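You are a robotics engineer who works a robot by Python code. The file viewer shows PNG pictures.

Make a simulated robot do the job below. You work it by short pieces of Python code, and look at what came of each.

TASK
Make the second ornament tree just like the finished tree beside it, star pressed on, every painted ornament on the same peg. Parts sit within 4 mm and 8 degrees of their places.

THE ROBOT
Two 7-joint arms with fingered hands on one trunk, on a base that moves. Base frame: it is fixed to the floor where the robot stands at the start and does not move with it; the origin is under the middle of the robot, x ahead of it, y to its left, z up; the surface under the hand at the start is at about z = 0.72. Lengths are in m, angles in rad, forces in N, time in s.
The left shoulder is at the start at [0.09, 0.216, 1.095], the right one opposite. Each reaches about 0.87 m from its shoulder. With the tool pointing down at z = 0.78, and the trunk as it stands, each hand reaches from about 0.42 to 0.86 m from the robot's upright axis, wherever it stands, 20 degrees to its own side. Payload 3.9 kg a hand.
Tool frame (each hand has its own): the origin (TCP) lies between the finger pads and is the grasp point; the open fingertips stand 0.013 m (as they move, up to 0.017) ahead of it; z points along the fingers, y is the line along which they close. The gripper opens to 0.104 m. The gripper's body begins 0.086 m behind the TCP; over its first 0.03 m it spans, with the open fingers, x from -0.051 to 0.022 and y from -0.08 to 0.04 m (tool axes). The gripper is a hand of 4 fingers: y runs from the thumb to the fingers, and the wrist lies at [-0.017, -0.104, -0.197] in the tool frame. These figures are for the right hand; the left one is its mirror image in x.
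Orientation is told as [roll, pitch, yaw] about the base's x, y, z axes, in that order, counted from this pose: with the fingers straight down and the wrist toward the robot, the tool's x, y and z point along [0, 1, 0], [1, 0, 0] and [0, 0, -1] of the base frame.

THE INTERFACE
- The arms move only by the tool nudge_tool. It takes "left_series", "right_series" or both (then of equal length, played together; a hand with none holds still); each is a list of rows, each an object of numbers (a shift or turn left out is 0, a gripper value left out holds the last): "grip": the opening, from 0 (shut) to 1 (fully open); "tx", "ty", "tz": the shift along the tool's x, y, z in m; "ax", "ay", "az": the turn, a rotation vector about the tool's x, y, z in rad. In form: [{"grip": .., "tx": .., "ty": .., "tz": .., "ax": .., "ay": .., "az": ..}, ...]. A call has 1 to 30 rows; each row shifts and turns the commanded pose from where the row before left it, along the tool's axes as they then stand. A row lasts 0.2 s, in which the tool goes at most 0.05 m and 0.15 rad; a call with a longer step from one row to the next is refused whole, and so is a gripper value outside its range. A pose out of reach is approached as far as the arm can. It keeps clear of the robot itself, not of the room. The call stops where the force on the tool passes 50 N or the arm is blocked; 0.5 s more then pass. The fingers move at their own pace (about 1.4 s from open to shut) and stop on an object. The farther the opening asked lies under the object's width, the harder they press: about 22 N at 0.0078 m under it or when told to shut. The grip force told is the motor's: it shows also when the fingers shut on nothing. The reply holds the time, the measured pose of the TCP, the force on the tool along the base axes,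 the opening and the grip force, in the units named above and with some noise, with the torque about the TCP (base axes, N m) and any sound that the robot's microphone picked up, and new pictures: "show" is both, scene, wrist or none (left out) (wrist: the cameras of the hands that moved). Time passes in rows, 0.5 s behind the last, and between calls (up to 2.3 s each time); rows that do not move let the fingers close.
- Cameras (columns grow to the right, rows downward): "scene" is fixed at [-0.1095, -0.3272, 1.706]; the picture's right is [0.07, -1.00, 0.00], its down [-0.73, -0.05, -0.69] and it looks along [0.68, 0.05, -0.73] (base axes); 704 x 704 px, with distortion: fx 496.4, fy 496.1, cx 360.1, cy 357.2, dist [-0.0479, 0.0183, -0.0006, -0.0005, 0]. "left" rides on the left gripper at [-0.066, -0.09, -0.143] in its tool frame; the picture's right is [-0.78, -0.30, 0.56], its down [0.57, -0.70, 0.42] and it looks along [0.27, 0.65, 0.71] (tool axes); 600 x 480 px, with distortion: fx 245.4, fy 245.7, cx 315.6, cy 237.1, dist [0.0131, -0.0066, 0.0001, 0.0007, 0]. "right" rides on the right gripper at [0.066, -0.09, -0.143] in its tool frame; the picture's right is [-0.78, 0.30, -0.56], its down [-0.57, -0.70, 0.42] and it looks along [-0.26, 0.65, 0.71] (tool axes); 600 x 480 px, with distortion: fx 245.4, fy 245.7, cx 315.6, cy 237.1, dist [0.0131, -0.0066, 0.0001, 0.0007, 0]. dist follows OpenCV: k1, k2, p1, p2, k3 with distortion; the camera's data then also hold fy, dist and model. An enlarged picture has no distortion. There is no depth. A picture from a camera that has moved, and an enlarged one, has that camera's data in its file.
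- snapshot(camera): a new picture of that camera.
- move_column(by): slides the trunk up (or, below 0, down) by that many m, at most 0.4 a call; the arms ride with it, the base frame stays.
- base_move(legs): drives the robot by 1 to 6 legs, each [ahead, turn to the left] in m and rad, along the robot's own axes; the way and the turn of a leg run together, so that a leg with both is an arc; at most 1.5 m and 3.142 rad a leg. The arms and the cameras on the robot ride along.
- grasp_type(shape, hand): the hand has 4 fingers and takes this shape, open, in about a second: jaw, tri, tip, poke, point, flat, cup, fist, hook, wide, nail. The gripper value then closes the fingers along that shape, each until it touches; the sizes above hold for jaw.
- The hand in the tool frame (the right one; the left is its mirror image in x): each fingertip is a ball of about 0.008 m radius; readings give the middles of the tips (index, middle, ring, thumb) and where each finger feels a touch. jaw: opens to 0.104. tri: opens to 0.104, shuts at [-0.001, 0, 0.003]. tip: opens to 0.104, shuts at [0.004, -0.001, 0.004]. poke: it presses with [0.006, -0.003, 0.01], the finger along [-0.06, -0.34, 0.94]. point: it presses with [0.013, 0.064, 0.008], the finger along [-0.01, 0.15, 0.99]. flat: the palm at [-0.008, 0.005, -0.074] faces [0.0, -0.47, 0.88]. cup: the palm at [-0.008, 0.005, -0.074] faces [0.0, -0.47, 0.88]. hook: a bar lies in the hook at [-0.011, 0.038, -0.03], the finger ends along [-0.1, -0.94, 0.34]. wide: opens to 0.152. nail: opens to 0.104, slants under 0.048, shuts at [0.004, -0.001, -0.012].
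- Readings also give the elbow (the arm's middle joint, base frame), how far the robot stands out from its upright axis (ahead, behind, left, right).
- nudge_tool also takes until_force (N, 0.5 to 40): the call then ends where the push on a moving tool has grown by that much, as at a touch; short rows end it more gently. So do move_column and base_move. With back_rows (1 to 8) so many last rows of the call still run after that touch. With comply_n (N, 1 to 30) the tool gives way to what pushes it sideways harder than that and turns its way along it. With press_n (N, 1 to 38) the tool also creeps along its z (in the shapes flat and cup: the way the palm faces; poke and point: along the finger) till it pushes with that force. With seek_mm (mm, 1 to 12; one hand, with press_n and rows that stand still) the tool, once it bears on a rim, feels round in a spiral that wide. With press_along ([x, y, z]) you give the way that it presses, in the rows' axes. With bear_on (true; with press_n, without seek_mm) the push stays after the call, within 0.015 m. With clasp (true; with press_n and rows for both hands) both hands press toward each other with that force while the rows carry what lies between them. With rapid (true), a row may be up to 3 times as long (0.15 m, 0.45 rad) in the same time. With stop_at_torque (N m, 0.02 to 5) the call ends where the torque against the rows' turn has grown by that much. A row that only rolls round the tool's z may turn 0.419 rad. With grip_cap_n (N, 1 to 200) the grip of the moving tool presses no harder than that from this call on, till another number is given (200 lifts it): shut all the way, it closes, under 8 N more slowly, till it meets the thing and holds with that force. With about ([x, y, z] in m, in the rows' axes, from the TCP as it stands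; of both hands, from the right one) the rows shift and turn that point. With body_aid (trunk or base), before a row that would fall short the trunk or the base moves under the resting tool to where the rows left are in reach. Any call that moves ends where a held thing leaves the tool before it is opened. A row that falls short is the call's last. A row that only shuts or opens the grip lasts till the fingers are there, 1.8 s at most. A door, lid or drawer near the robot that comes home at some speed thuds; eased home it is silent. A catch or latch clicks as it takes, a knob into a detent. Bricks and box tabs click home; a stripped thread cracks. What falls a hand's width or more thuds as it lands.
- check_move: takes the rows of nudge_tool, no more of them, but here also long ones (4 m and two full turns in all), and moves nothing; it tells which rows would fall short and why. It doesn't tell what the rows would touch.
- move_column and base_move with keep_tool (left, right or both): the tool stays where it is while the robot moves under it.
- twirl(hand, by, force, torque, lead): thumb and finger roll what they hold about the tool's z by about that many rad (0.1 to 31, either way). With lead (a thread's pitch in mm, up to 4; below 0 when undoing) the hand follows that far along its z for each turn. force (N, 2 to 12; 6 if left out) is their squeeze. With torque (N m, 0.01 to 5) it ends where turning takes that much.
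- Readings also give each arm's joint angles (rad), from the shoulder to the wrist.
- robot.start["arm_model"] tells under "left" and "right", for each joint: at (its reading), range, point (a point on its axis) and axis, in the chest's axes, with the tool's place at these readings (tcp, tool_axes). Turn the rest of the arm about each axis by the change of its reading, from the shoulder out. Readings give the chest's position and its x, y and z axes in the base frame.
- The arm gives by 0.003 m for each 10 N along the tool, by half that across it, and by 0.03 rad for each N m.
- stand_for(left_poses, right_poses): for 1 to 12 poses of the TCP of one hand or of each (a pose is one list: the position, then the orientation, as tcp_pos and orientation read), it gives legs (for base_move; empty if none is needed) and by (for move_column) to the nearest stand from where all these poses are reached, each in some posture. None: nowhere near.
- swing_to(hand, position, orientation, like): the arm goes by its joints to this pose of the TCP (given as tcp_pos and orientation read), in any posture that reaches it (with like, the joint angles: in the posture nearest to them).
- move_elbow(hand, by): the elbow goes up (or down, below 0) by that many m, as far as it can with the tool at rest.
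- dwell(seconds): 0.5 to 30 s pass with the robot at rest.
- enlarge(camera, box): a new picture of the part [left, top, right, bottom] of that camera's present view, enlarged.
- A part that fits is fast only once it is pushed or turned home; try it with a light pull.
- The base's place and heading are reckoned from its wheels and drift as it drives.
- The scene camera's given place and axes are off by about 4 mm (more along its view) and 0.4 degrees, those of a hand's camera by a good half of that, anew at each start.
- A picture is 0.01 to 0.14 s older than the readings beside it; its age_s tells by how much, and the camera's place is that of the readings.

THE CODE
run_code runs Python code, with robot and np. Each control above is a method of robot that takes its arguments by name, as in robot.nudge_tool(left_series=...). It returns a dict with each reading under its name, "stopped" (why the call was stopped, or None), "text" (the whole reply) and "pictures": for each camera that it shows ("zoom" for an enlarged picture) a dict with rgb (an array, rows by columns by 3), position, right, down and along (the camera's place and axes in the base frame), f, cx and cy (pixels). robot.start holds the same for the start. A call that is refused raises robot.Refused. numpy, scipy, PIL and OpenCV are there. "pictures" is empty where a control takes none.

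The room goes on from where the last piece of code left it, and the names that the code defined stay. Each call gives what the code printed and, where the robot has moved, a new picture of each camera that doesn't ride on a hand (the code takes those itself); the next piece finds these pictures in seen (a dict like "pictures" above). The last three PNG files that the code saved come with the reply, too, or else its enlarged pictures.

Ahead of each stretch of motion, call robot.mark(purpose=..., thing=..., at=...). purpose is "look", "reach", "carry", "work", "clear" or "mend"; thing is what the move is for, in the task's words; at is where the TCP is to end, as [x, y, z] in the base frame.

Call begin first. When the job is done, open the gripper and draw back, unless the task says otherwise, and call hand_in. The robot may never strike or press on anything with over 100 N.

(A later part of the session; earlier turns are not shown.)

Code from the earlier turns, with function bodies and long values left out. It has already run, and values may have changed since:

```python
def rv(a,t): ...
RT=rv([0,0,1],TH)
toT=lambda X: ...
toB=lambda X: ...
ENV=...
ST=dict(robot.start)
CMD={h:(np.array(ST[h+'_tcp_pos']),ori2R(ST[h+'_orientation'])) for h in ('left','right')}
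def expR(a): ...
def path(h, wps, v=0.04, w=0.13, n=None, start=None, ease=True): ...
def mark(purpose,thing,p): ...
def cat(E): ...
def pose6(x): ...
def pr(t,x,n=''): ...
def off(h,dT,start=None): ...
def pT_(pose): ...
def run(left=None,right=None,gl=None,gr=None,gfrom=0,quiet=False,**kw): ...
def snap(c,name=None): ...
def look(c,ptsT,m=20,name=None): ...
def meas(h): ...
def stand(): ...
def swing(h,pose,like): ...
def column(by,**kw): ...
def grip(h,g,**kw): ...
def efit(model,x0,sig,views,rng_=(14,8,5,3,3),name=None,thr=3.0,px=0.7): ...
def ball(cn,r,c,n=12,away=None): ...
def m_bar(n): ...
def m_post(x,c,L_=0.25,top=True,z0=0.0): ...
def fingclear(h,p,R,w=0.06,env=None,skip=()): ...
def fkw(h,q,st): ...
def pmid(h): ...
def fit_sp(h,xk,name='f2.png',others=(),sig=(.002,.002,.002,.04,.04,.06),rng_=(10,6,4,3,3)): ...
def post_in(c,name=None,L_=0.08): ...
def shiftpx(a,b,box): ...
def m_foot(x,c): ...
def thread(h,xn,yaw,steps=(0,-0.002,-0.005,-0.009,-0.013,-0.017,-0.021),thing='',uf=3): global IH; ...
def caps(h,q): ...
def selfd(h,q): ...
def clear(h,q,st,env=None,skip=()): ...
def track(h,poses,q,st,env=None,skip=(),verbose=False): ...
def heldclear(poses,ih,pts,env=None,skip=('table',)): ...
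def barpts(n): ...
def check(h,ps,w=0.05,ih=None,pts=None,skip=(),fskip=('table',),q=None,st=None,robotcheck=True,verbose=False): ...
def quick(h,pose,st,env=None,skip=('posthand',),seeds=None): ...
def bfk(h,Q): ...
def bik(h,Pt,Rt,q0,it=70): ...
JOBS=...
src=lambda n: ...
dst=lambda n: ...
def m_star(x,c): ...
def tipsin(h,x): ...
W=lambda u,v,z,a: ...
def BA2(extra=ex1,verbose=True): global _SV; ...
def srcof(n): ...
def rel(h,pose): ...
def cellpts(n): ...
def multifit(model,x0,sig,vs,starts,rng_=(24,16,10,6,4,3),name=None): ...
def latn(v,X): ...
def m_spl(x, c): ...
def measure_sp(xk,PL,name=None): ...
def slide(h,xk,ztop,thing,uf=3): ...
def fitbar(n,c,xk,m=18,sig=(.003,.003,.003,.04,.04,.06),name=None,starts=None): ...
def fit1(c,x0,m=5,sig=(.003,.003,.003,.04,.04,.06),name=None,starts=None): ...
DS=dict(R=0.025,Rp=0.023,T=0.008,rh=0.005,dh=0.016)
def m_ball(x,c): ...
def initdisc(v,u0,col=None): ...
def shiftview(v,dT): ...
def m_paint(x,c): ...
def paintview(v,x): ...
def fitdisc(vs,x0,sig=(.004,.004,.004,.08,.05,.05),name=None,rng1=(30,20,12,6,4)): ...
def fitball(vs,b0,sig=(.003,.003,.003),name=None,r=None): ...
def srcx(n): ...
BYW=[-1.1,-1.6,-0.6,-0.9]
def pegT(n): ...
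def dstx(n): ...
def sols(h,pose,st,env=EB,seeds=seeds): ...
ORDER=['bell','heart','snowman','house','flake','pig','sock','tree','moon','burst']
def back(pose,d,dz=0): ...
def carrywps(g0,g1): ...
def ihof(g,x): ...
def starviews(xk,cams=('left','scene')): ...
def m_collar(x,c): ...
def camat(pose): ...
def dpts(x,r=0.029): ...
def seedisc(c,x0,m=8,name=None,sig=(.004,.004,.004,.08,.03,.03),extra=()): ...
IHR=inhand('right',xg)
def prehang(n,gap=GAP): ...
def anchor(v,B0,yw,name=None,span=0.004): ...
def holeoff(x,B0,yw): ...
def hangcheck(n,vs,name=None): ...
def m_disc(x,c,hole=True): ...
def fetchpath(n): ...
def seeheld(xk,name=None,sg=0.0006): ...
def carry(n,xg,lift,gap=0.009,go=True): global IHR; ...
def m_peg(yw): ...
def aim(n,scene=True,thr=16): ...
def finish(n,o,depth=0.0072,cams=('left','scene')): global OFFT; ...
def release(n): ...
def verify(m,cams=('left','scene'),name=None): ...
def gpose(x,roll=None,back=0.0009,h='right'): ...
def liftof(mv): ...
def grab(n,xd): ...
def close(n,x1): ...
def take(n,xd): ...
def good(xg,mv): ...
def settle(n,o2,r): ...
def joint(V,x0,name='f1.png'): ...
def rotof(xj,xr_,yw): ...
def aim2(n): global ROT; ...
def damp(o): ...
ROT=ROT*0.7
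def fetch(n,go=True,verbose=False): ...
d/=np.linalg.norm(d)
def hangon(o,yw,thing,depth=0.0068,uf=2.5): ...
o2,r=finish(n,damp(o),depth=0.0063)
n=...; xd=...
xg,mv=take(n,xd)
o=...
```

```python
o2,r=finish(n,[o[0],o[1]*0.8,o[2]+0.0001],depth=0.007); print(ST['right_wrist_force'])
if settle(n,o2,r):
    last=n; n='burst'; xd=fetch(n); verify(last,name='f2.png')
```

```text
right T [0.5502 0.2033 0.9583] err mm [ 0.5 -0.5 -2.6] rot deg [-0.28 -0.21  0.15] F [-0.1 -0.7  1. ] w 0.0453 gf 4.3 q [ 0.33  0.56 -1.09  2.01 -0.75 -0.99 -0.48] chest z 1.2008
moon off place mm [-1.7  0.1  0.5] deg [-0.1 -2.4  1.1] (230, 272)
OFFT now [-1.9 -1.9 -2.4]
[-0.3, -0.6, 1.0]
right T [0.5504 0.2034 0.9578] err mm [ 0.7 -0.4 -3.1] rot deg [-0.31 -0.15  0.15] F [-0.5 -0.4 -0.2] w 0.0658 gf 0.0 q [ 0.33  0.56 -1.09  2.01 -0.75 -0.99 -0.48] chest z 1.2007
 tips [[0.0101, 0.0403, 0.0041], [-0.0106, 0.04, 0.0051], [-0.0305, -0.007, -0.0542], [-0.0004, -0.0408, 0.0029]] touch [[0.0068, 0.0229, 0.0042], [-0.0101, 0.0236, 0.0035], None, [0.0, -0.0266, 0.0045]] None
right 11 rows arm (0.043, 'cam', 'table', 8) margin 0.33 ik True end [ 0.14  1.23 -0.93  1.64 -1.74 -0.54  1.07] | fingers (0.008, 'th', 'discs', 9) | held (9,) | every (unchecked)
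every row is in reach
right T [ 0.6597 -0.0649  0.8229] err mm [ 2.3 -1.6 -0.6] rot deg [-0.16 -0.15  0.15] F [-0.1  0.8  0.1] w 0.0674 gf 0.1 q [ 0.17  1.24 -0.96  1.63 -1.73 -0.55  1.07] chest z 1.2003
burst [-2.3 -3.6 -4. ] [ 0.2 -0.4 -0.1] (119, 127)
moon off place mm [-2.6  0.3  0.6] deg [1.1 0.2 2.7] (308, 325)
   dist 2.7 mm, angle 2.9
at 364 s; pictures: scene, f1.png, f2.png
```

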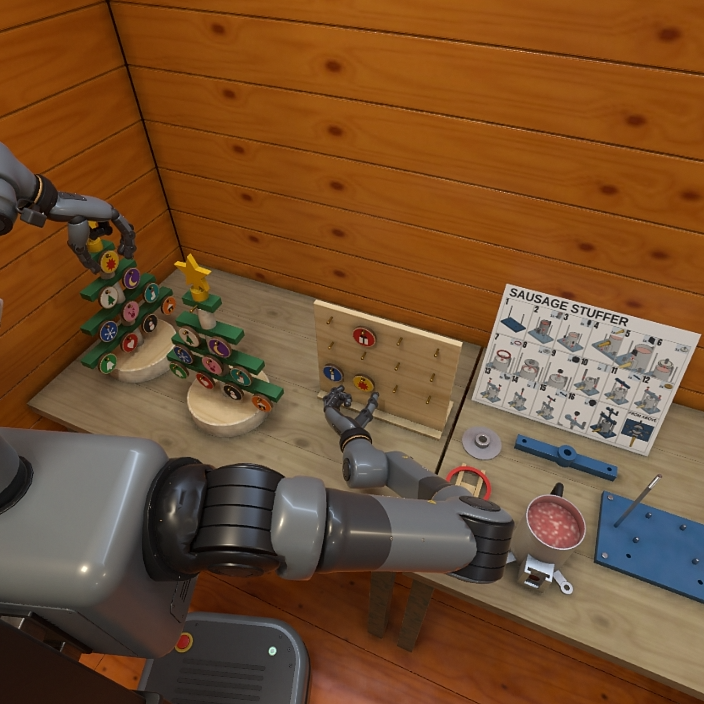

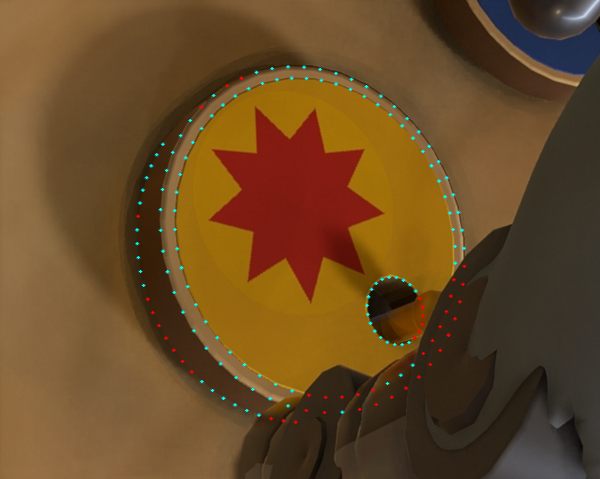

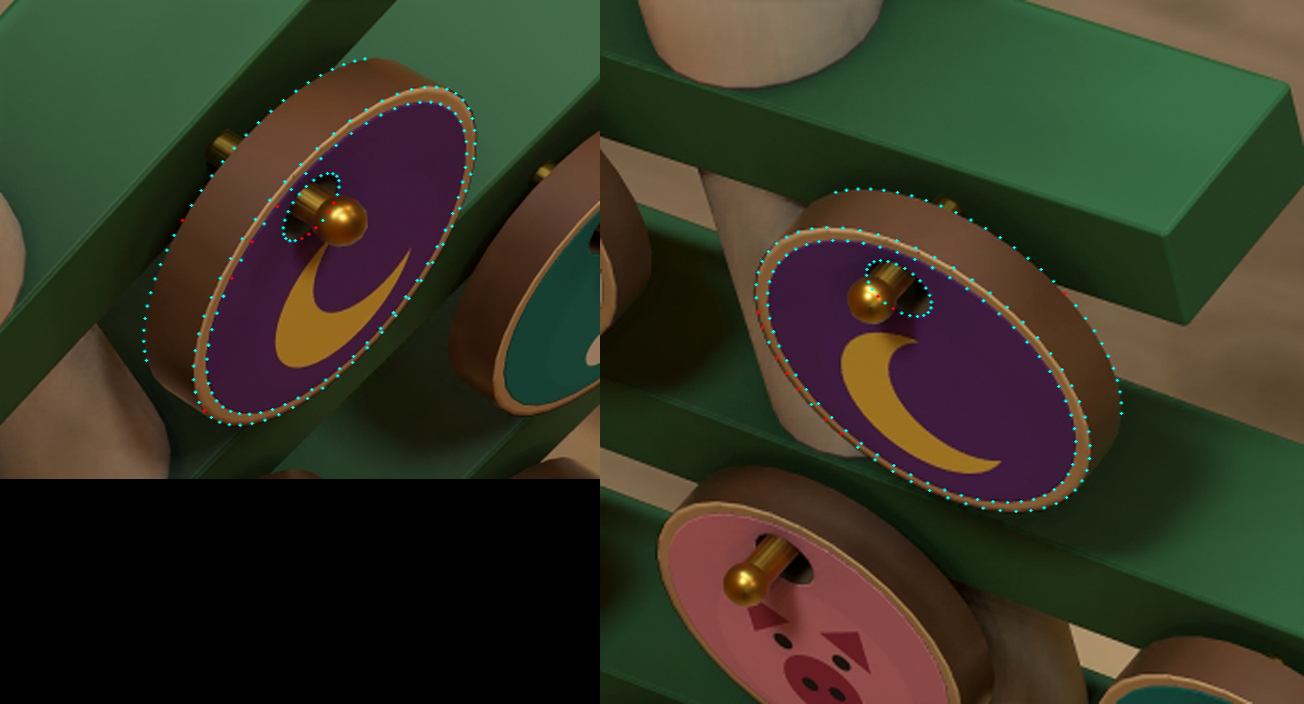

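```python
OFFT=np.array([-0.003,-0.002,-0.0018])
xg,mv=take(n,xd)
if good(xg,mv) and carry(n,xg,liftof(mv)): o,xj,xr_,V=aim2(n)
```

```text
offset [-4.6 -2.1 -3.4]
right T [ 0.6899 -0.0627  0.8228] err mm [ 2.8 -0.3 -1.2] rot deg [-0.39 -0.16 -0.05] F [0.5 0.4 0.8] w 0.0631 gf 0.0 q [ 0.23  1.21 -0.96  1.55 -1.75 -0.52  1.13] chest z 1.2003
disc [ 0.6912 -0.0641  0.8228] [ 0.   -0.64 -0.33] [] (82, 85)
[[  1.3  34.8 -20.9]
 [  1.3  41.7  -1.3]
 [  2.9 -36.5  11.8]]
depth 1.8 centre [2.1 0.9 0.4] F [0.6, 0.2, 0.8]
right T [ 0.6898 -0.0628  0.8229] err mm [ 2.7 -0.3 -1.2] rot deg [-0.37 -0.13 -0.06] F [ 0.2 -0.2  0.2] w 0.0461 gf 4.3 q [ 0.23  1.21 -0.96  1.55 -1.75 -0.52  1.13] chest z 1.2003
 tips [[0.0091, 0.0288, 0.0039], [-0.0111, 0.0284, 0.0043], [-0.0297, -0.0072, -0.0592], [-0.0002, -0.0345, 0.0033]] touch [[0.0073, 0.0227, 0.0042], [-0.009, 0.024, 0.0037], None, [-0.0005, -0.0268, 0.0044]] None
held [ 0.6919 -0.0644  0.8231] [ 0.02 -1.42  0.34] [] (73, 83)
[[  1.3  26.4 -17.5]
 [  2.1  32.    1.9]
 [  1.6 -31.3  10.1]] moved [ 0.9 -0.2  0.3]
right 19 rows arm (0.044, 'cam', 'table', 0) margin 0.22 ik True end [ 0.44  0.38 -1.1   2.1  -0.63 -1.21 -0.64] | fingers (0.008, 'th', 'bar1', 17) | held (0.01, 'bar1', 17) | every row is in reach
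right T [0.5222 0.2481 1.0388] err mm [ 0.6  3.2 -0.2] rot deg [-0.18 -0.29  0.2 ] F [ 0.2 -0.8  0. ] w 0.0458 gf 4.9 q [ 0.47  0.39 -1.11  2.08 -0.62 -1.22 -0.62] chest z 1.2023
in hand [0.5246 0.2461 1.0388] [-0.18 -0.05 -0.14] [] (70, 81)
[1.3 2.1 0.9] 0.0458
left [-0.0004  0.0014 -0.0004] (28, 35)
scene [-0.0004 -0.0005 -0.0007] (33, 36)
joint [0.5255 0.2483 1.0411] [-0.96  0.08 -0.15] [] (233, 251)
hole-ball [-17.9   3.5   0.2] right-only [-20.1   4.6   3. ] views 2
refit [0.5255 0.2483 1.0411] [-0.97  0.08 -0.16] [] (234, 253)
hole-ball [-17.9   3.5   0.2] rot [0. 0. 0.]
at 371 s; pictures: scene, f3.png, f2.png, f1.png
```

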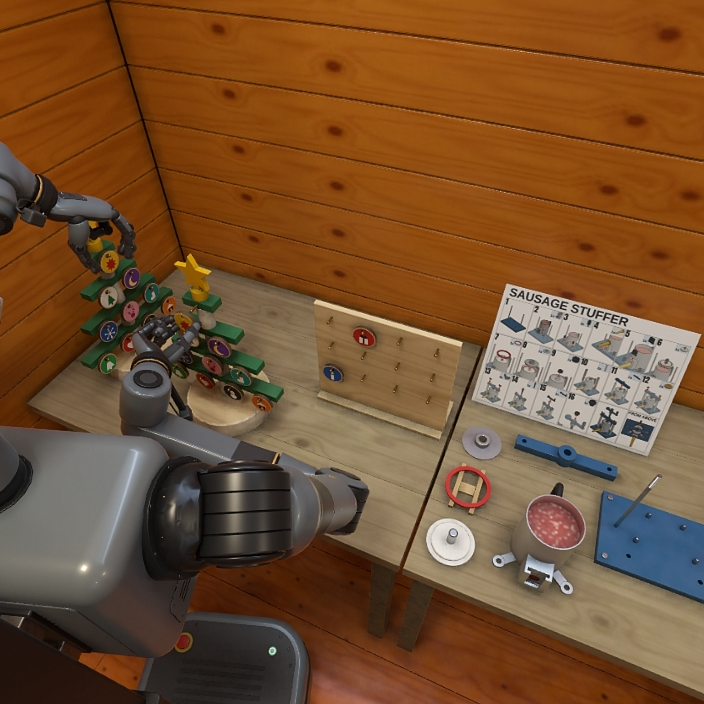

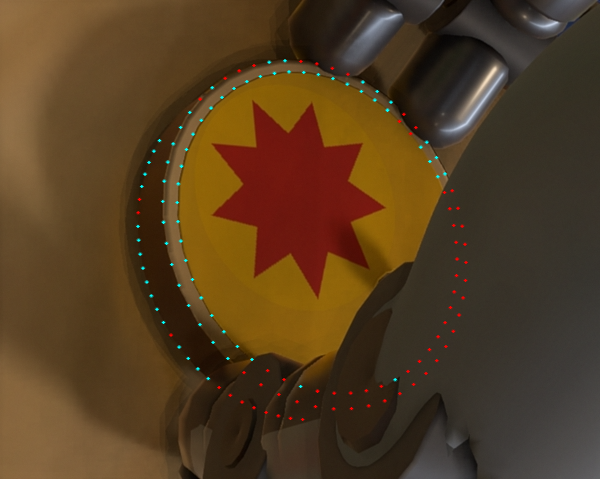

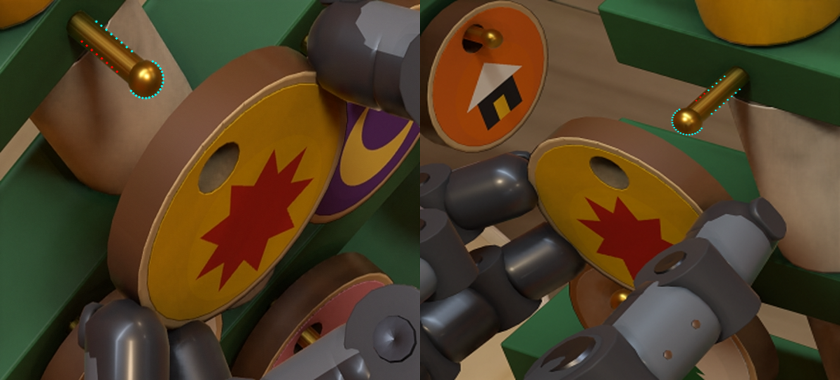

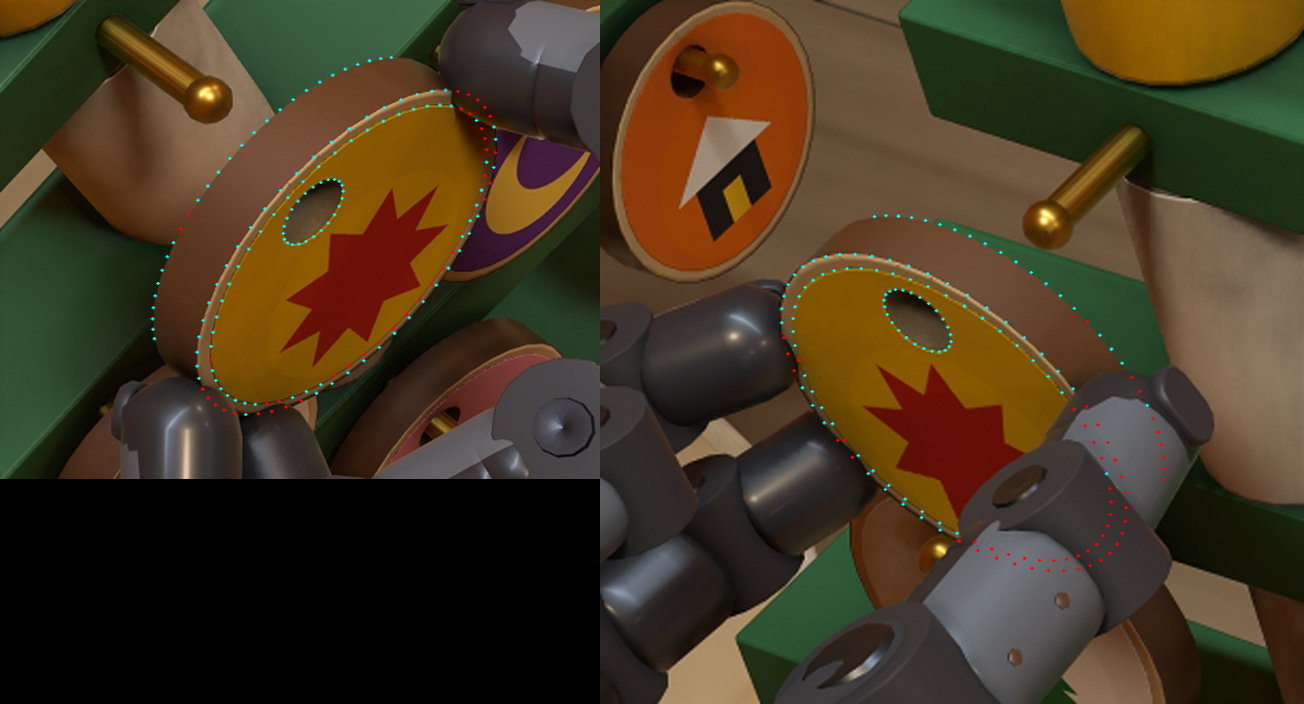

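```python
o2,r=finish(n,[o[0],o[1]*0.78,o[2]+0.0002],depth=0.0076); print(ST['right_wrist_force'])
if settle(n,o2,r):
    r=run(right=path('right',[off('right',[-0.02,0,0.001]),off('right',[-0.045,-0.012,0.0])],v=0.02))
    RES={}
    for m in ORDER[::-1]:
        try: RES[m]=verify(m,cams=('left',),name='v_%s.png'%m)
        except Exception as e: print(m,e)
    snap('left','l.png')
```

```text
right T [0.5511 0.2417 1.0345] err mm [-0.3  0.  -1.7] rot deg [-0.24 -0.32  0.17] F [-0.1 -0.3  1.1] w 0.0454 gf 4.4 q [ 0.48  0.44 -1.06  2.05 -0.58 -1.14 -0.62] chest z 1.2023
burst off place mm [-2.7 -0.3  4.6] deg [-2.  -2.9  2.3] (163, 231)
OFFT now [ 0.7 -4.3 -6. ]
[-0.2, -0.2, 1.1]
right T [0.552  0.2427 1.0312] err mm [-1.1  0.8 -1.4] rot deg [-0.24 -0.33  0.39] F [-1.1  0.6  1. ] w 0.0427 gf 4.5 q [ 0.48  0.44 -1.06  2.05 -0.58 -1.13 -0.61] chest z 1.2023
right T [0.5536 0.2423 1.0313] err mm [ 0.5  0.4 -1.3] rot deg [-0.27 -0.2   0.18] F [ 0.1  0.3 -0.2] w 0.0621 gf 0.0 q [ 0.48  0.44 -1.06  2.05 -0.58 -1.13 -0.61] chest z 1.2023
 tips [[0.0098, 0.0393, 0.0045], [-0.0112, 0.0404, 0.0035], [-0.0299, -0.0069, -0.0551], [-0.0002, -0.041, 0.0032]] touch [None, [-0.0093, 0.0264, 0.011], None, [-0.0015, -0.0259, 0.0049]] None
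right T [0.5092 0.2314 1.0291] err mm [ 1.1  1.5 -3.5] rot deg [-0.25 -0.29  0.24] F [0.8 0.1 0.7] w 0.0625 gf 0.1 q [ 0.43  0.44 -1.14  2.14 -0.66 -1.22 -0.61] chest z 1.2024
burst off place mm [ 0.9 -0.2 -0.2] deg [  0.6  -2.3 -10.3] (151, 154)
   dist 1.0 mm, angle 10.5
moon off place mm [-1.8 -0.1 -1.2] deg [1.2 0.4 2.9] (153, 163)
   dist 2.2 mm, angle 3.2
tree off place mm [-0.4  0.2 -0.5] deg [-0.1 -0.1 -0. ] (145, 149)
   dist 0.7 mm, angle 0.1
sock off place mm [-0.5  0.6 -0.3] deg [ 2.9 -0.3  0.4] (110, 124)
   dist 0.8 mm, angle 3.0
pig off place mm [ 0.7 -0.  -0.6] deg [0.1 0.1 1.3] (93, 110)
   dist 0.9 mm, angle 1.3
flake off place mm [-0.8  0.9 -0.3] deg [ 3.8 -0.9 -1.2] (147, 160)
   dist 1.2 mm, angle 4.0
house off place mm [ 0.4  0.1 -0.2] deg [ 6.3 -1.4  0.7] (28, 35)
   dist 0.4 mm, angle 6.5
snowman off place mm [0.1 1.3 0.2] deg [2.8 5.6 3. ] (24, 41)
   dist 1.3 mm, angle 6.9
heart off place mm [1.4 2.9 0. ] deg [-4.  -1.7  0.4] (25, 33)
   dist 3.2 mm, angle 4.4
bell off place mm [ 0.7 -0.2 -1.1] deg [-1.2 -0.2 -0.2] (124, 158)
   dist 1.3 mm, angle 1.2
at 376 s; pictures: scene, v_heart.png, v_bell.png, l.png
```

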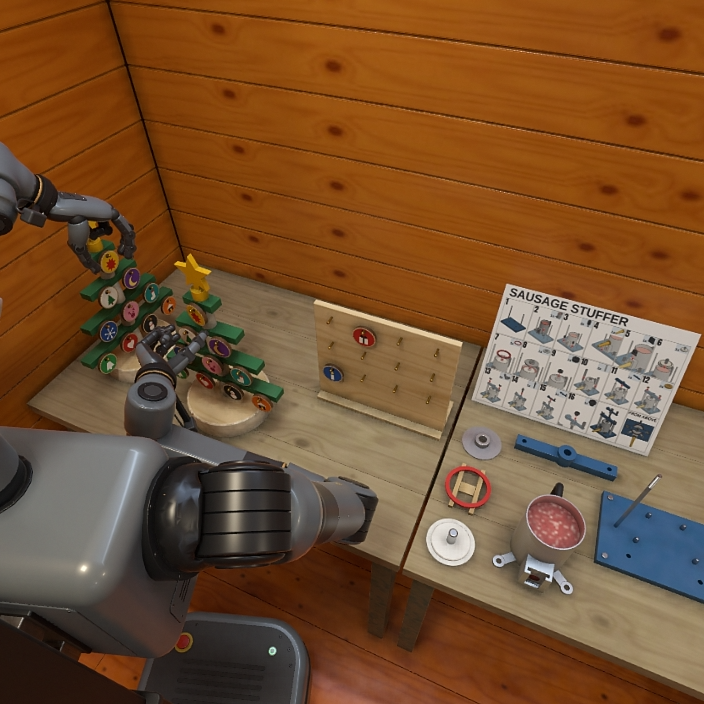

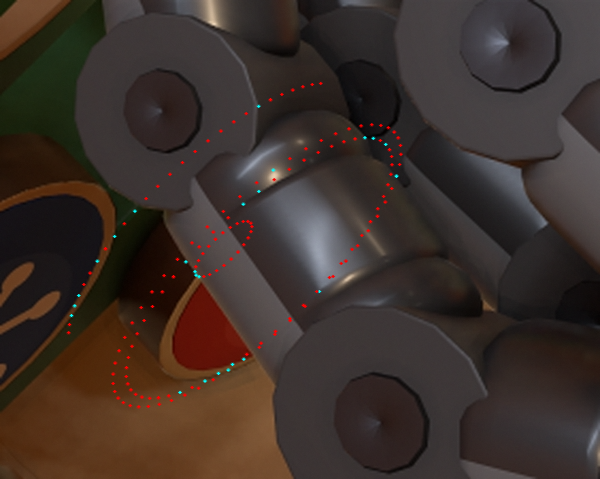

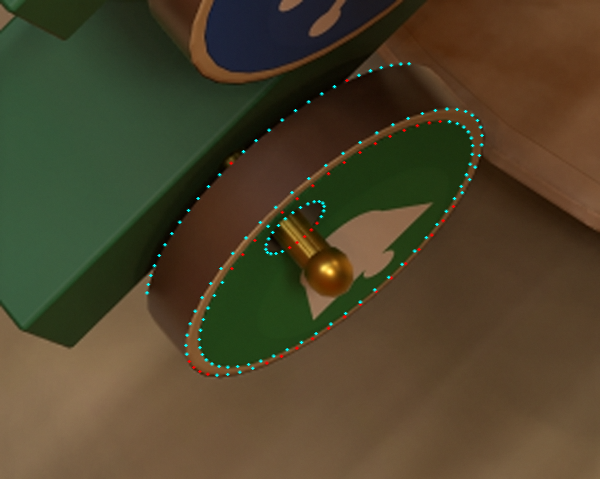

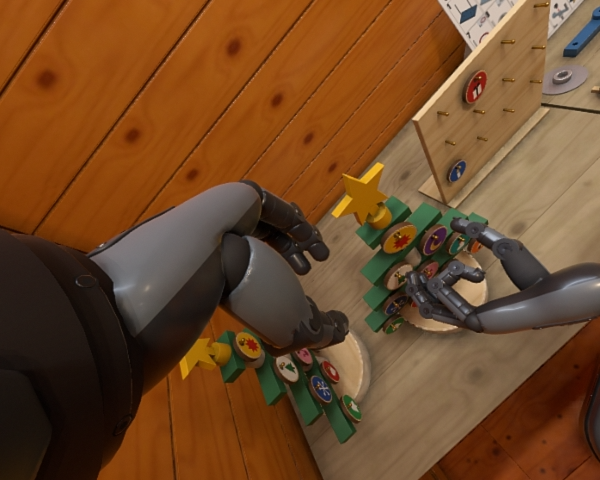

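```python
verify('burst',name='f1.png')
xr_,k,v=seedisc('right',dstx('burst')+[0,-0.002,-0.003,0,0,-0.17],name='f2.png',sig=(.004,.004,.004,.08,.06,.06)); pr('right',xr_,k)
```

```text
burst off place mm [ 1.4 -0.3 -1.1] deg [  0.5  -2.1 -10.2] (170, 194)
   dist 1.9 mm, angle 10.5
right [0.555  0.2447 1.0336] [  0.79  -2.16 -11.14] [] (126, 134)
at 376 s; pictures: f1.png, f2.png
```

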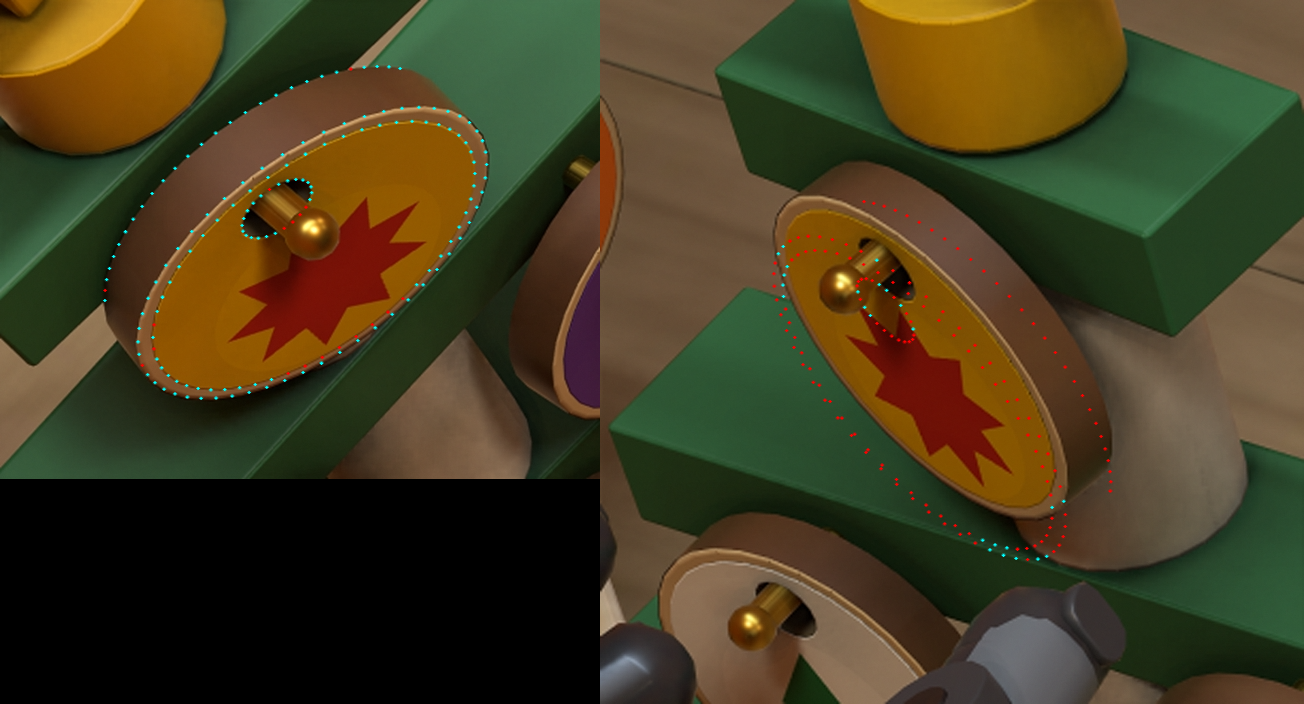

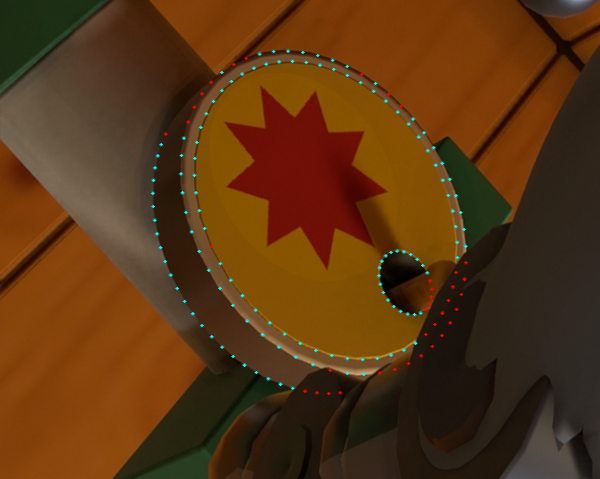

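```python
s=snap('scene','s.png'); r_=snap('right','r.png'); l_=snap('left','l.png')
print(ST['right_fingertips']); print(ENV.keys())
```

```text
[[0.0098, 0.0393, 0.0045], [-0.0112, 0.0404, 0.0035], [-0.0299, -0.0063, -0.054], [-0.0002, -0.041, 0.0032]]
dict_keys(['table', 'wallb', 'walll', 'board', 'post', 'base', 'm1', 'm2', 'm3', 'm4', 'sheet', 'sp1', 'discs', 'bar4', 'sp2', 'base2', 'base3', 'bar3', 'rail', 'sp3', 'bar2', 'sp4', 'bar1', 'star', 'parts', 'cyl', 'o_bell', 'o_heart', 'o_snowman', 'o_house', 'o_flake', 'o_pig', 'o_sock', 'o_tree', 'o_moon', 'o_burst'])
at 376 s; pictures: s.png, r.png, l.png
```

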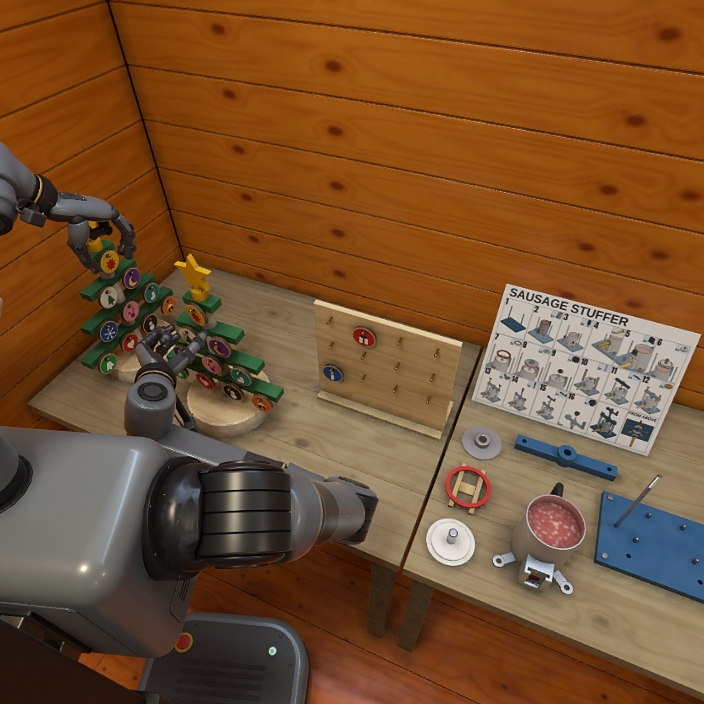

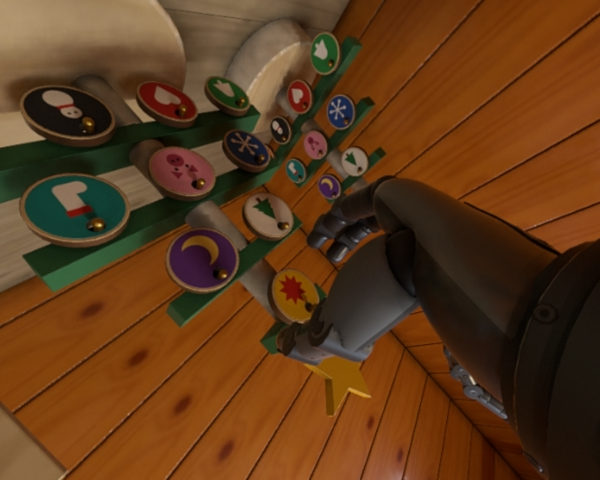

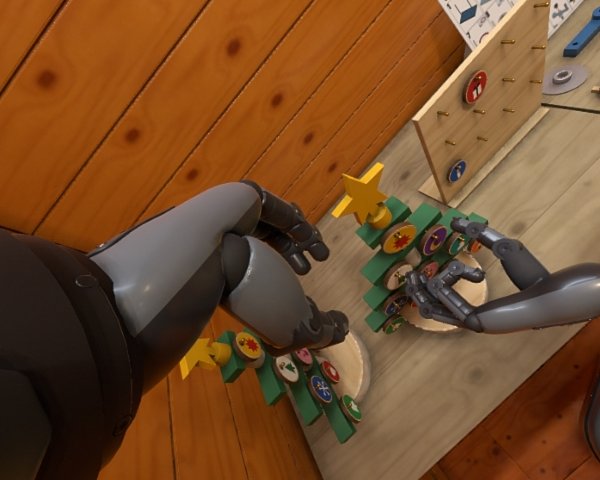

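```python
o,xl=verify('burst',cams=('left',),name='a.png')
x0=np.array([0.555,0.2447,1.0336,*np.radians([0.8,-2.2,-11.1])])
xr,k,v=seedisc('right',x0,name='b.png',sig=(.003,.003,.003,.06,.04,.04)); print(xr[:3],np.degrees(xr[3:]),k)
print('nominal',dstx('burst')[:3],np.degrees(dstx('burst')[3:]))
z=look('left',dpts(dstx('burst'),r=0.045),6,'c.png')
```

```text
burst off place mm [ 0.9 -0.2 -0.2] deg [  0.6  -2.3 -10.3] (151, 154)
   dist 1.0 mm, angle 10.5
[0.5551 0.2447 1.0336] [  0.8003  -2.103  -11.1064] (127, 136)
nominal [0.5555 0.2448 1.0379] [ 0.   0.  -0.9]
at 376 s; pictures: a.png, b.png, c.png
```

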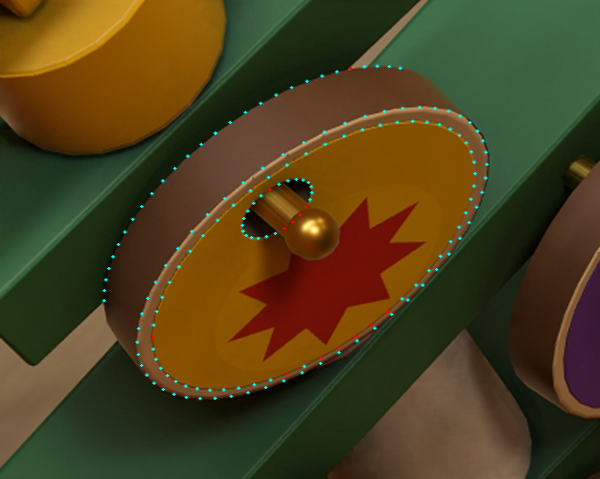

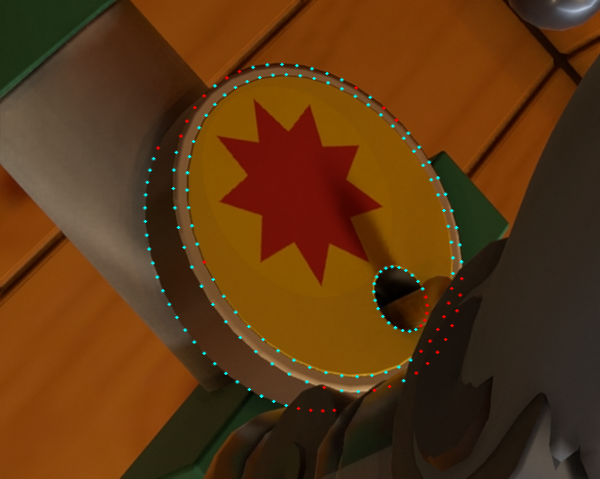

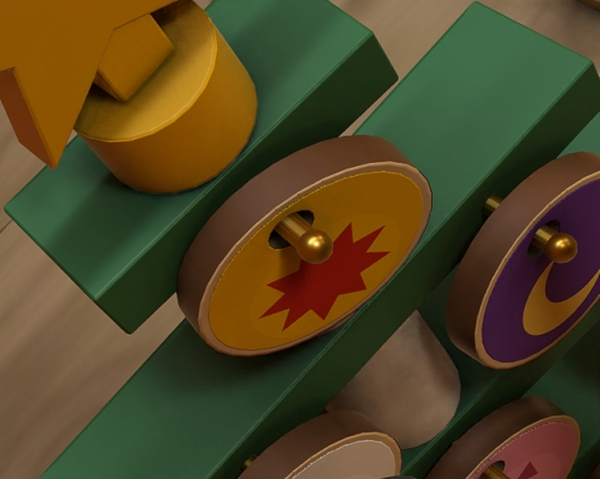

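```python
print(BYW, DS)
def thumbpose(x,pv,pz,gap,h='right',R=None,fi=3):
    # pose (camera frame) at which the fingertip ball stands gap in front of the disc face point (pv,pz)
    p,Ro=pose6(x); Rm=R if R is not None else meas(h)[1]; c=p+Ro@np.array([-0.008-gap,pv,pz]); return c-Rm@np.array(ST[h+'_fingertips'][fi]),Rm
P1=rel('right',thumbpose(xr,-0.019,0.009,0.002))
print(pT_(P1)[0], toT(CMD['right'][0]))
ps=path('right',[back(P1,0.012),P1],v=0.012)
check('right',ps,w=0.0625,fskip=('table','o_burst'))
for m in ('moon','tree'):
    o,x=verify(m,cams=('left',))
    x_,k,v=seedisc('right',dstx(m)+[-0.001,0,-0.004,0,0,0]); print('   right cam',np.round((x_[:3]-dstx(m)[:3])*1000,1),np.degrees(x_[3:]-dstx(m)[3:]).round(1),k)
```

```text
[-1.1, -1.6, -0.6, -0.9] {'R': 0.026, 'Rp': 0.024, 'T': 0.0081, 'rh': 0.005, 'dh': 0.0165, 'o': 0.00035}
[0.5372 0.2653 1.0329] [0.5081 0.2299 1.0326]
right 7 rows arm (0.06, 'palm', 'bar1', 6) margin 0.38 ik True end [ 0.51  0.36 -1.1   2.   -0.6  -1.18 -0.59] | fingers (-0.007, 'th', 'bar1', 6) | held (9,) | every row is in reach
moon off place mm [-1.8 -0.1 -1.2] deg [1.2 0.4 2.9] (153, 162)
   dist 2.2 mm, angle 3.2
   right cam [-2.6 -1.5 -4.3] [0.6 1.  2.6] (135, 161)
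tree off place mm [-0.4  0.2 -0.5] deg [-0.1 -0.1 -0. ] (146, 150)
   dist 0.7 mm, angle 0.1
   right cam [-2.4 -1.7 -4.4] [-0.4 -0.   0.1] (146, 153)
at 376 s; pictures: scene, 1266_zoom.png, 1268_zoom.png, 1270_zoom.png
```

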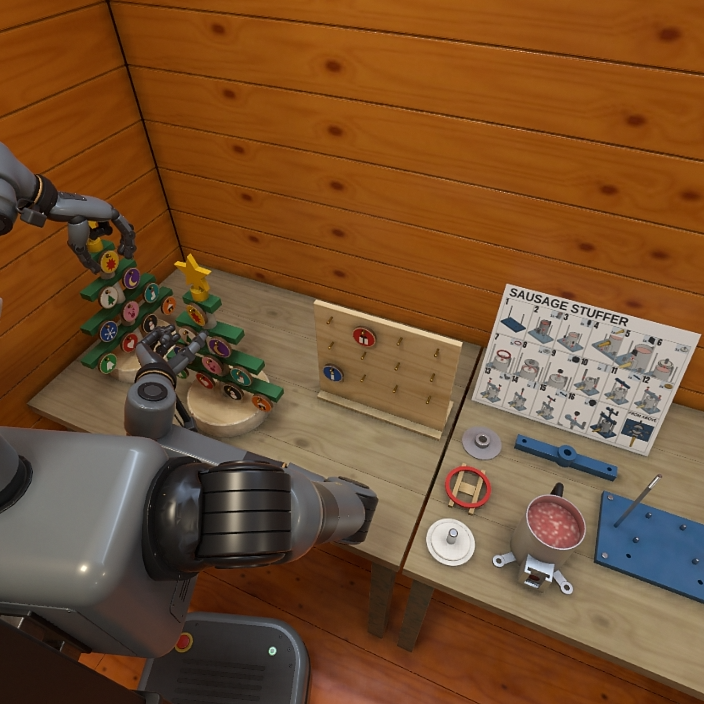

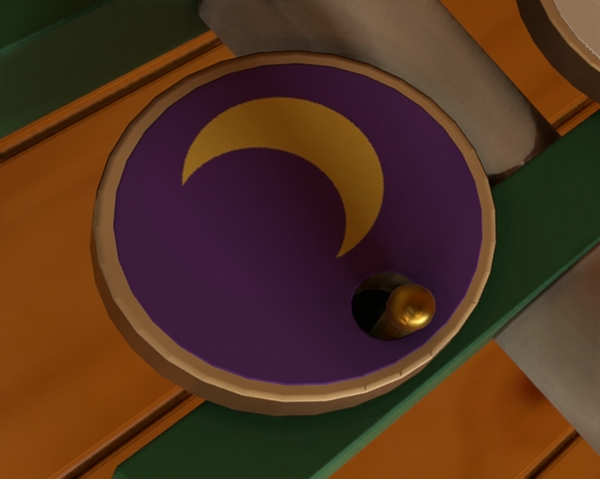

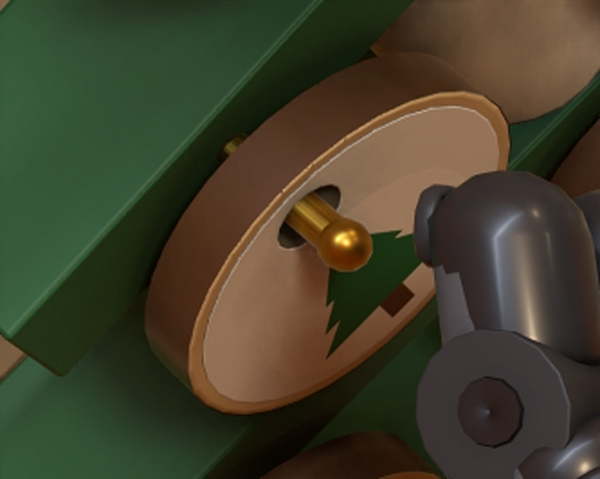

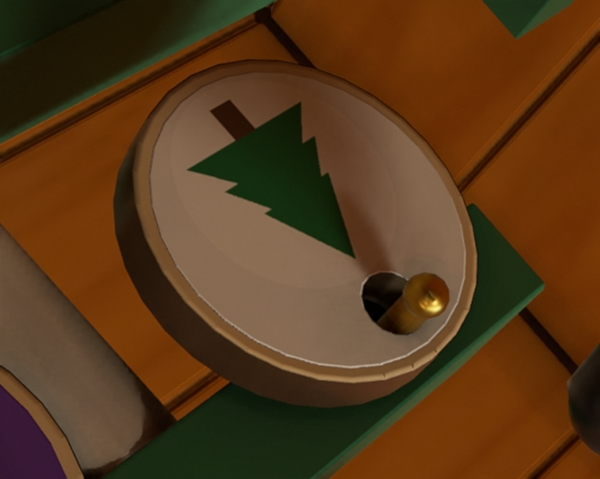

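```python
print(ENV['bar1'])
tp=np.array(ST['right_fingertips'][3]); B=toB(pegT('burst')+np.array([-0.001,-0.002,-0.003]))
dmin=min(np.linalg.norm(p+R@tp-B) for p,R in ps); print('thumb centre to peg ball',dmin)
assert dmin>0.017 and ENV['bar1'][0][0]<0.556
mark('mend','burst ornament',P1[0]+toB(np.array([0.005,0,0])))
r=run(right=ps)
o,xl=verify('burst',cams=('left',),name='a.png')
xr2,k,v=seedisc('right',xr,name='b.png',sig=(.002,.002,.002,.06,.04,.04)); print(xr2[:3],np.degrees(xr2[3:]),k); print(tipsin('right',xr2).round(4))
```

```text
([np.float64(0.5435040732784753), np.float64(0.20734668406443008), 1.047], [np.float64(0.5985040732784753), np.float64(0.2813466840644301), 1.066])
thumb centre to peg ball 0.02015561894703272
right T [0.537  0.2656 1.0318] err mm [-0.2  0.3 -1.1] rot deg [-0.22 -0.25  0.27] F [-0.2  0.   1.1] w 0.0625 gf 0.0 q [ 0.51  0.36 -1.1   2.   -0.61 -1.18 -0.6 ] chest z 1.2024
burst off place mm [ 1.  -0.2 -0.3] deg [  0.5  -2.2 -10.3] (123, 136)
   dist 1.0 mm, angle 10.5
[0.5545 0.2443 1.0356] [ -5.0324  -0.7914 -10.6813] (95, 104)
[[-0.024   0.0543 -0.0198]
 [-0.0252  0.0597  0.0005]
 [-0.0733  0.0086  0.0308]
 [-0.0105 -0.0208  0.0072]]
at 378 s; pictures: scene, a.png, b.png
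```

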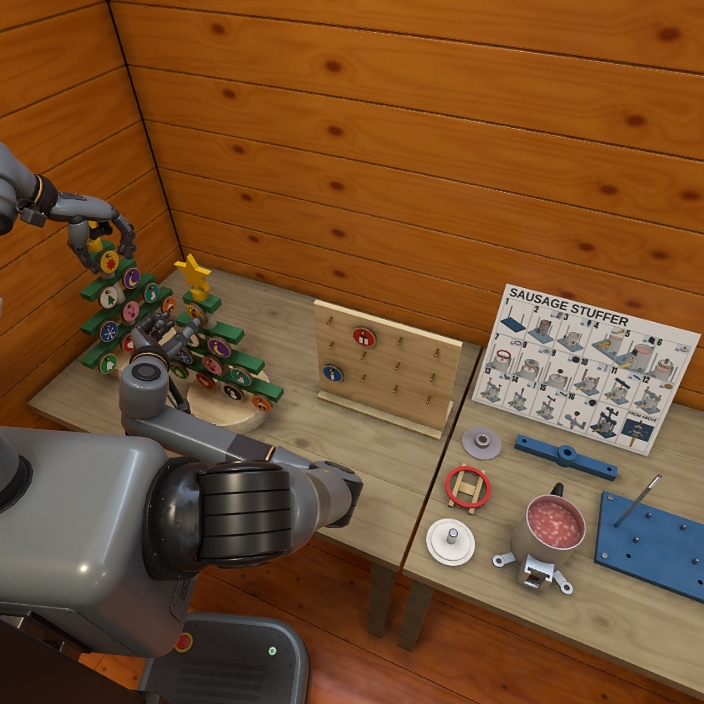

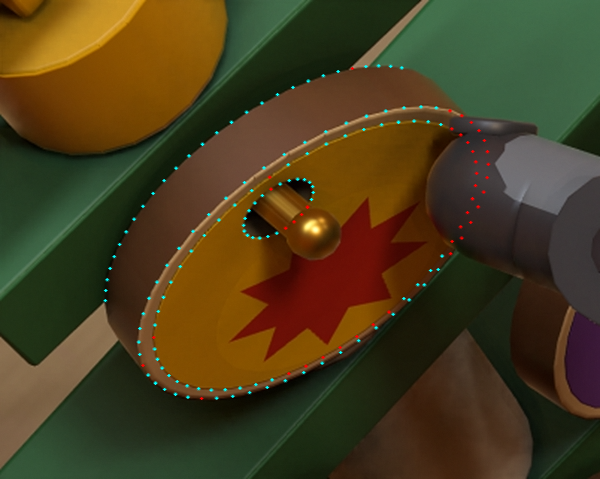

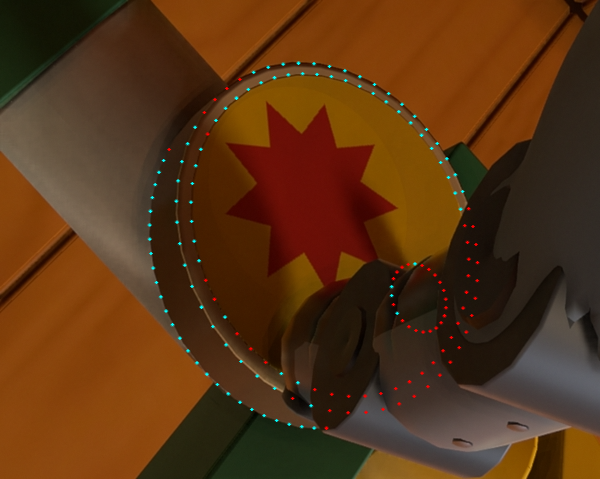

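```python
P0=CMD['right']
ps=[off('right',[d,0,0],P0) for d in (0.0015,0.0027,0.0036,0.0044,0.005)]
r=run(right=ps)
o,xl=verify('burst',cams=('left',),name='a.png')
```

```text
right T [0.5425 0.2648 1.0312] err mm [ 0.3 -0.5 -1.7] rot deg [-0.3  -0.24  0.24] F [-0.5  0.  -0.2] w 0.0625 gf 0.0 q [ 0.51  0.37 -1.09  1.99 -0.6  -1.17 -0.6 ] chest z 1.2024
burst off place mm [ 0.5 -0.1 -0.3] deg [ 1.4 -0.9 -4.6] (128, 137)
   dist 0.6 mm, angle 4.9
at 380 s; pictures: scene, a.png
```

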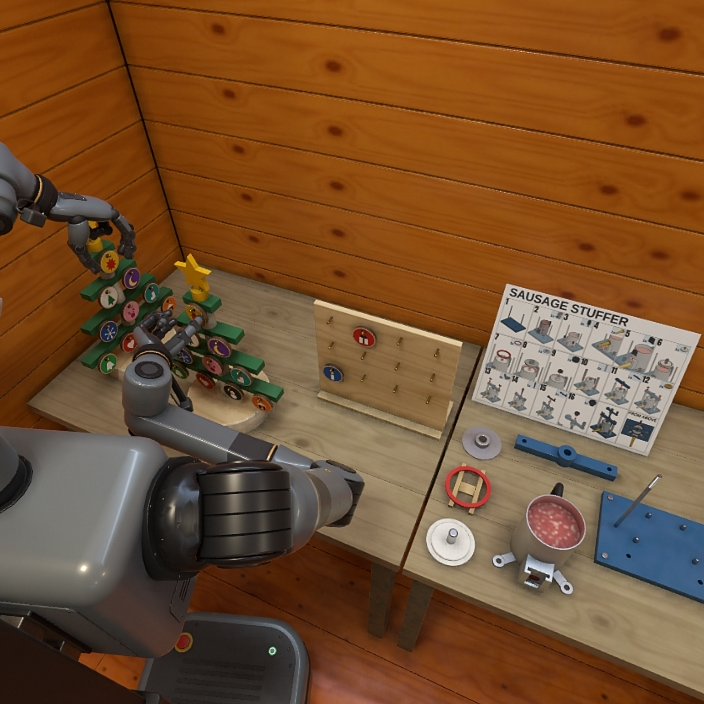

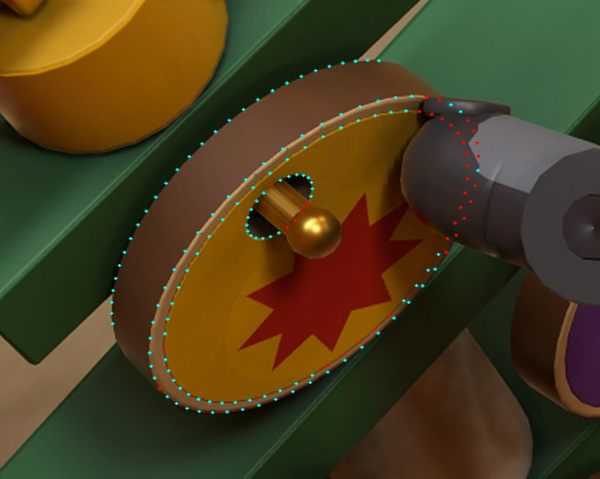

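```python
P0=CMD['right']
r=run(right=[off('right',[d,0,0],P0) for d in (0.0005,0.001,0.0014)])
o,xl=verify('burst',cams=('left',),name='a.png')
```

```text
right T [0.5436 0.2656 1.0307] err mm [ 0.   0.3 -2.2] rot deg [-0.27 -0.12  0.21] F [-0.6  0.5 -0.1] w 0.0625 gf 0.1 q [ 0.52  0.37 -1.09  1.99 -0.6  -1.16 -0.6 ] chest z 1.2024
burst off place mm [ 0.5 -0.1 -0.4] deg [ 1.6 -0.4 -2. ] (132, 143)
   dist 0.7 mm, angle 2.6
at 380 s; pictures: scene, a.png
```

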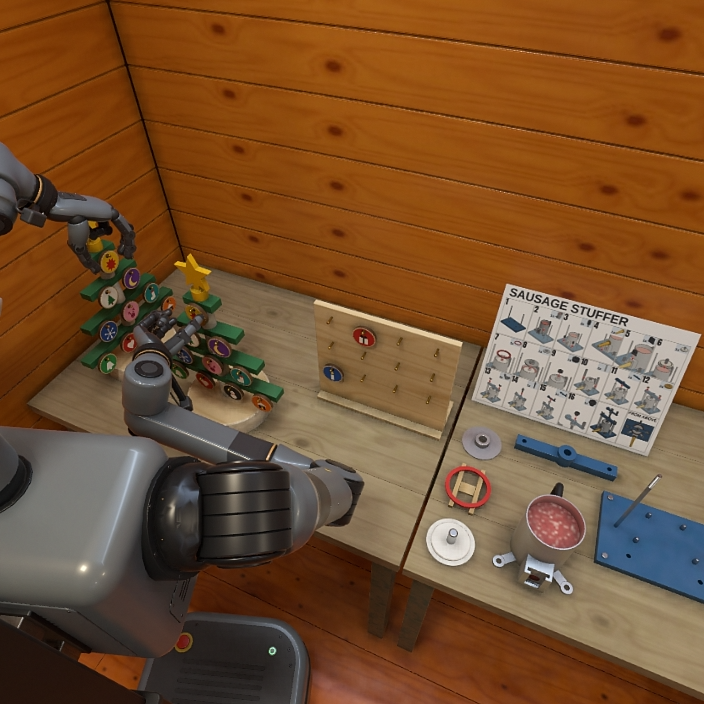

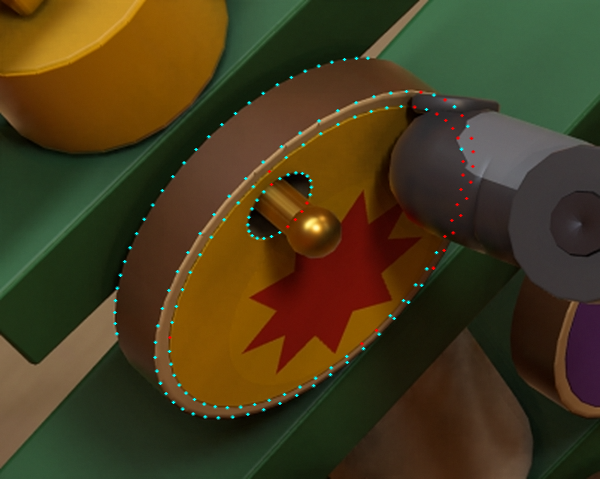

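```python
for tgt in ([0.46,0.19,1.02],[0.45,0.15,1.0],[0.44,0.12,1.0]):
    PE=(toB(np.array(tgt)),CMD['right'][1])
    ps=path('right',[back(CMD['right'],0.025),PE],v=0.025)
    check('right',ps[2:],w=0.0625,fskip=('table','o_burst'))
print(JOBS); print(stand(), ST['trunk travel'] if 'trunk travel' in ST else [k for k in ST])
```

```text
right 5 rows arm (0.107, 'palm', 'bar1', 0) margin 0.22 ik True end [ 0.34  0.56 -1.26  2.29 -0.79 -1.29 -0.53] | fingers (0.04, 'th', 'bar1', 0) | held (9,) | every row is in reach
right 7 rows arm (0.108, 'palm', 'bar1', 0) margin 0.12 ik True end [ 0.66  0.84 -1.58  2.39 -0.76 -1.45 -0.17] | fingers (0.041, 'th', 'bar1', 0) | held (9,) | every row is in reach
right 8 rows arm (0.111, 'palm', 'bar1', 0) margin 0.04 ik True end [ 0.85  0.96 -1.82  2.48 -0.77 -1.55  0.  ] | fingers (0.044, 'th', 'bar1', 0) | held (9,) | every row is in reach
{'bell': (1, 0, 0, 1.5), 'heart': (1, 3, 0, 0.5), 'snowman': (0, 3, 0, -0.5), 'house': (2, 2, 0, -1.5), 'flake': (1, 1, 1, 1), 'pig': (0, 0, 1, 0), 'sock': (2, 3, 1, -1), 'tree': (1, 2, 2, 0.5), 'moon': (0, 2, 2, -0.5), 'burst': (2, 1, 3, 0)}
(np.float64(0.03479550178012922), np.float64(0.043811901546747356), np.float64(0.3348773279097408), np.float64(1.2024008973223939)) ['stopped', 'text', 'clock', 'left_tcp_pos', 'left_orientation', 'left_wrist_force', 'left_torque', 'left_width', 'left_finger_force', 'left_shape', 'left_fingertips', 'left_joint angles', 'left_elbow', 'right_tcp_pos', 'right_orientation', 'right_wrist_force', 'right_torque', 'right_width', 'right_finger_force', 'right_shape', 'right_fingertips', 'right_joint angles', 'right_elbow', 'trunk travel left (down, up)', 'robot x, y, heading', 'stands out', 'chest position', 'chest axes', 'pictures', 'arm_model', "left joints allow a turn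 about the tool's z of", 'left_mean force', 'left_touch', 'right_mean force', 'stopped in row 4 (left hand)', "right joints allow a turn about the tool's z of", 'stopped in row 4 (right hand)', 'right_touch', 'stopped in row 5 (right hand)', 'stopped in row 8 (right hand)', 'stopped in row 14 (right hand)', 'heard', 'stopped in row 13 (left hand)']
at 380 s; pictures: scene
```

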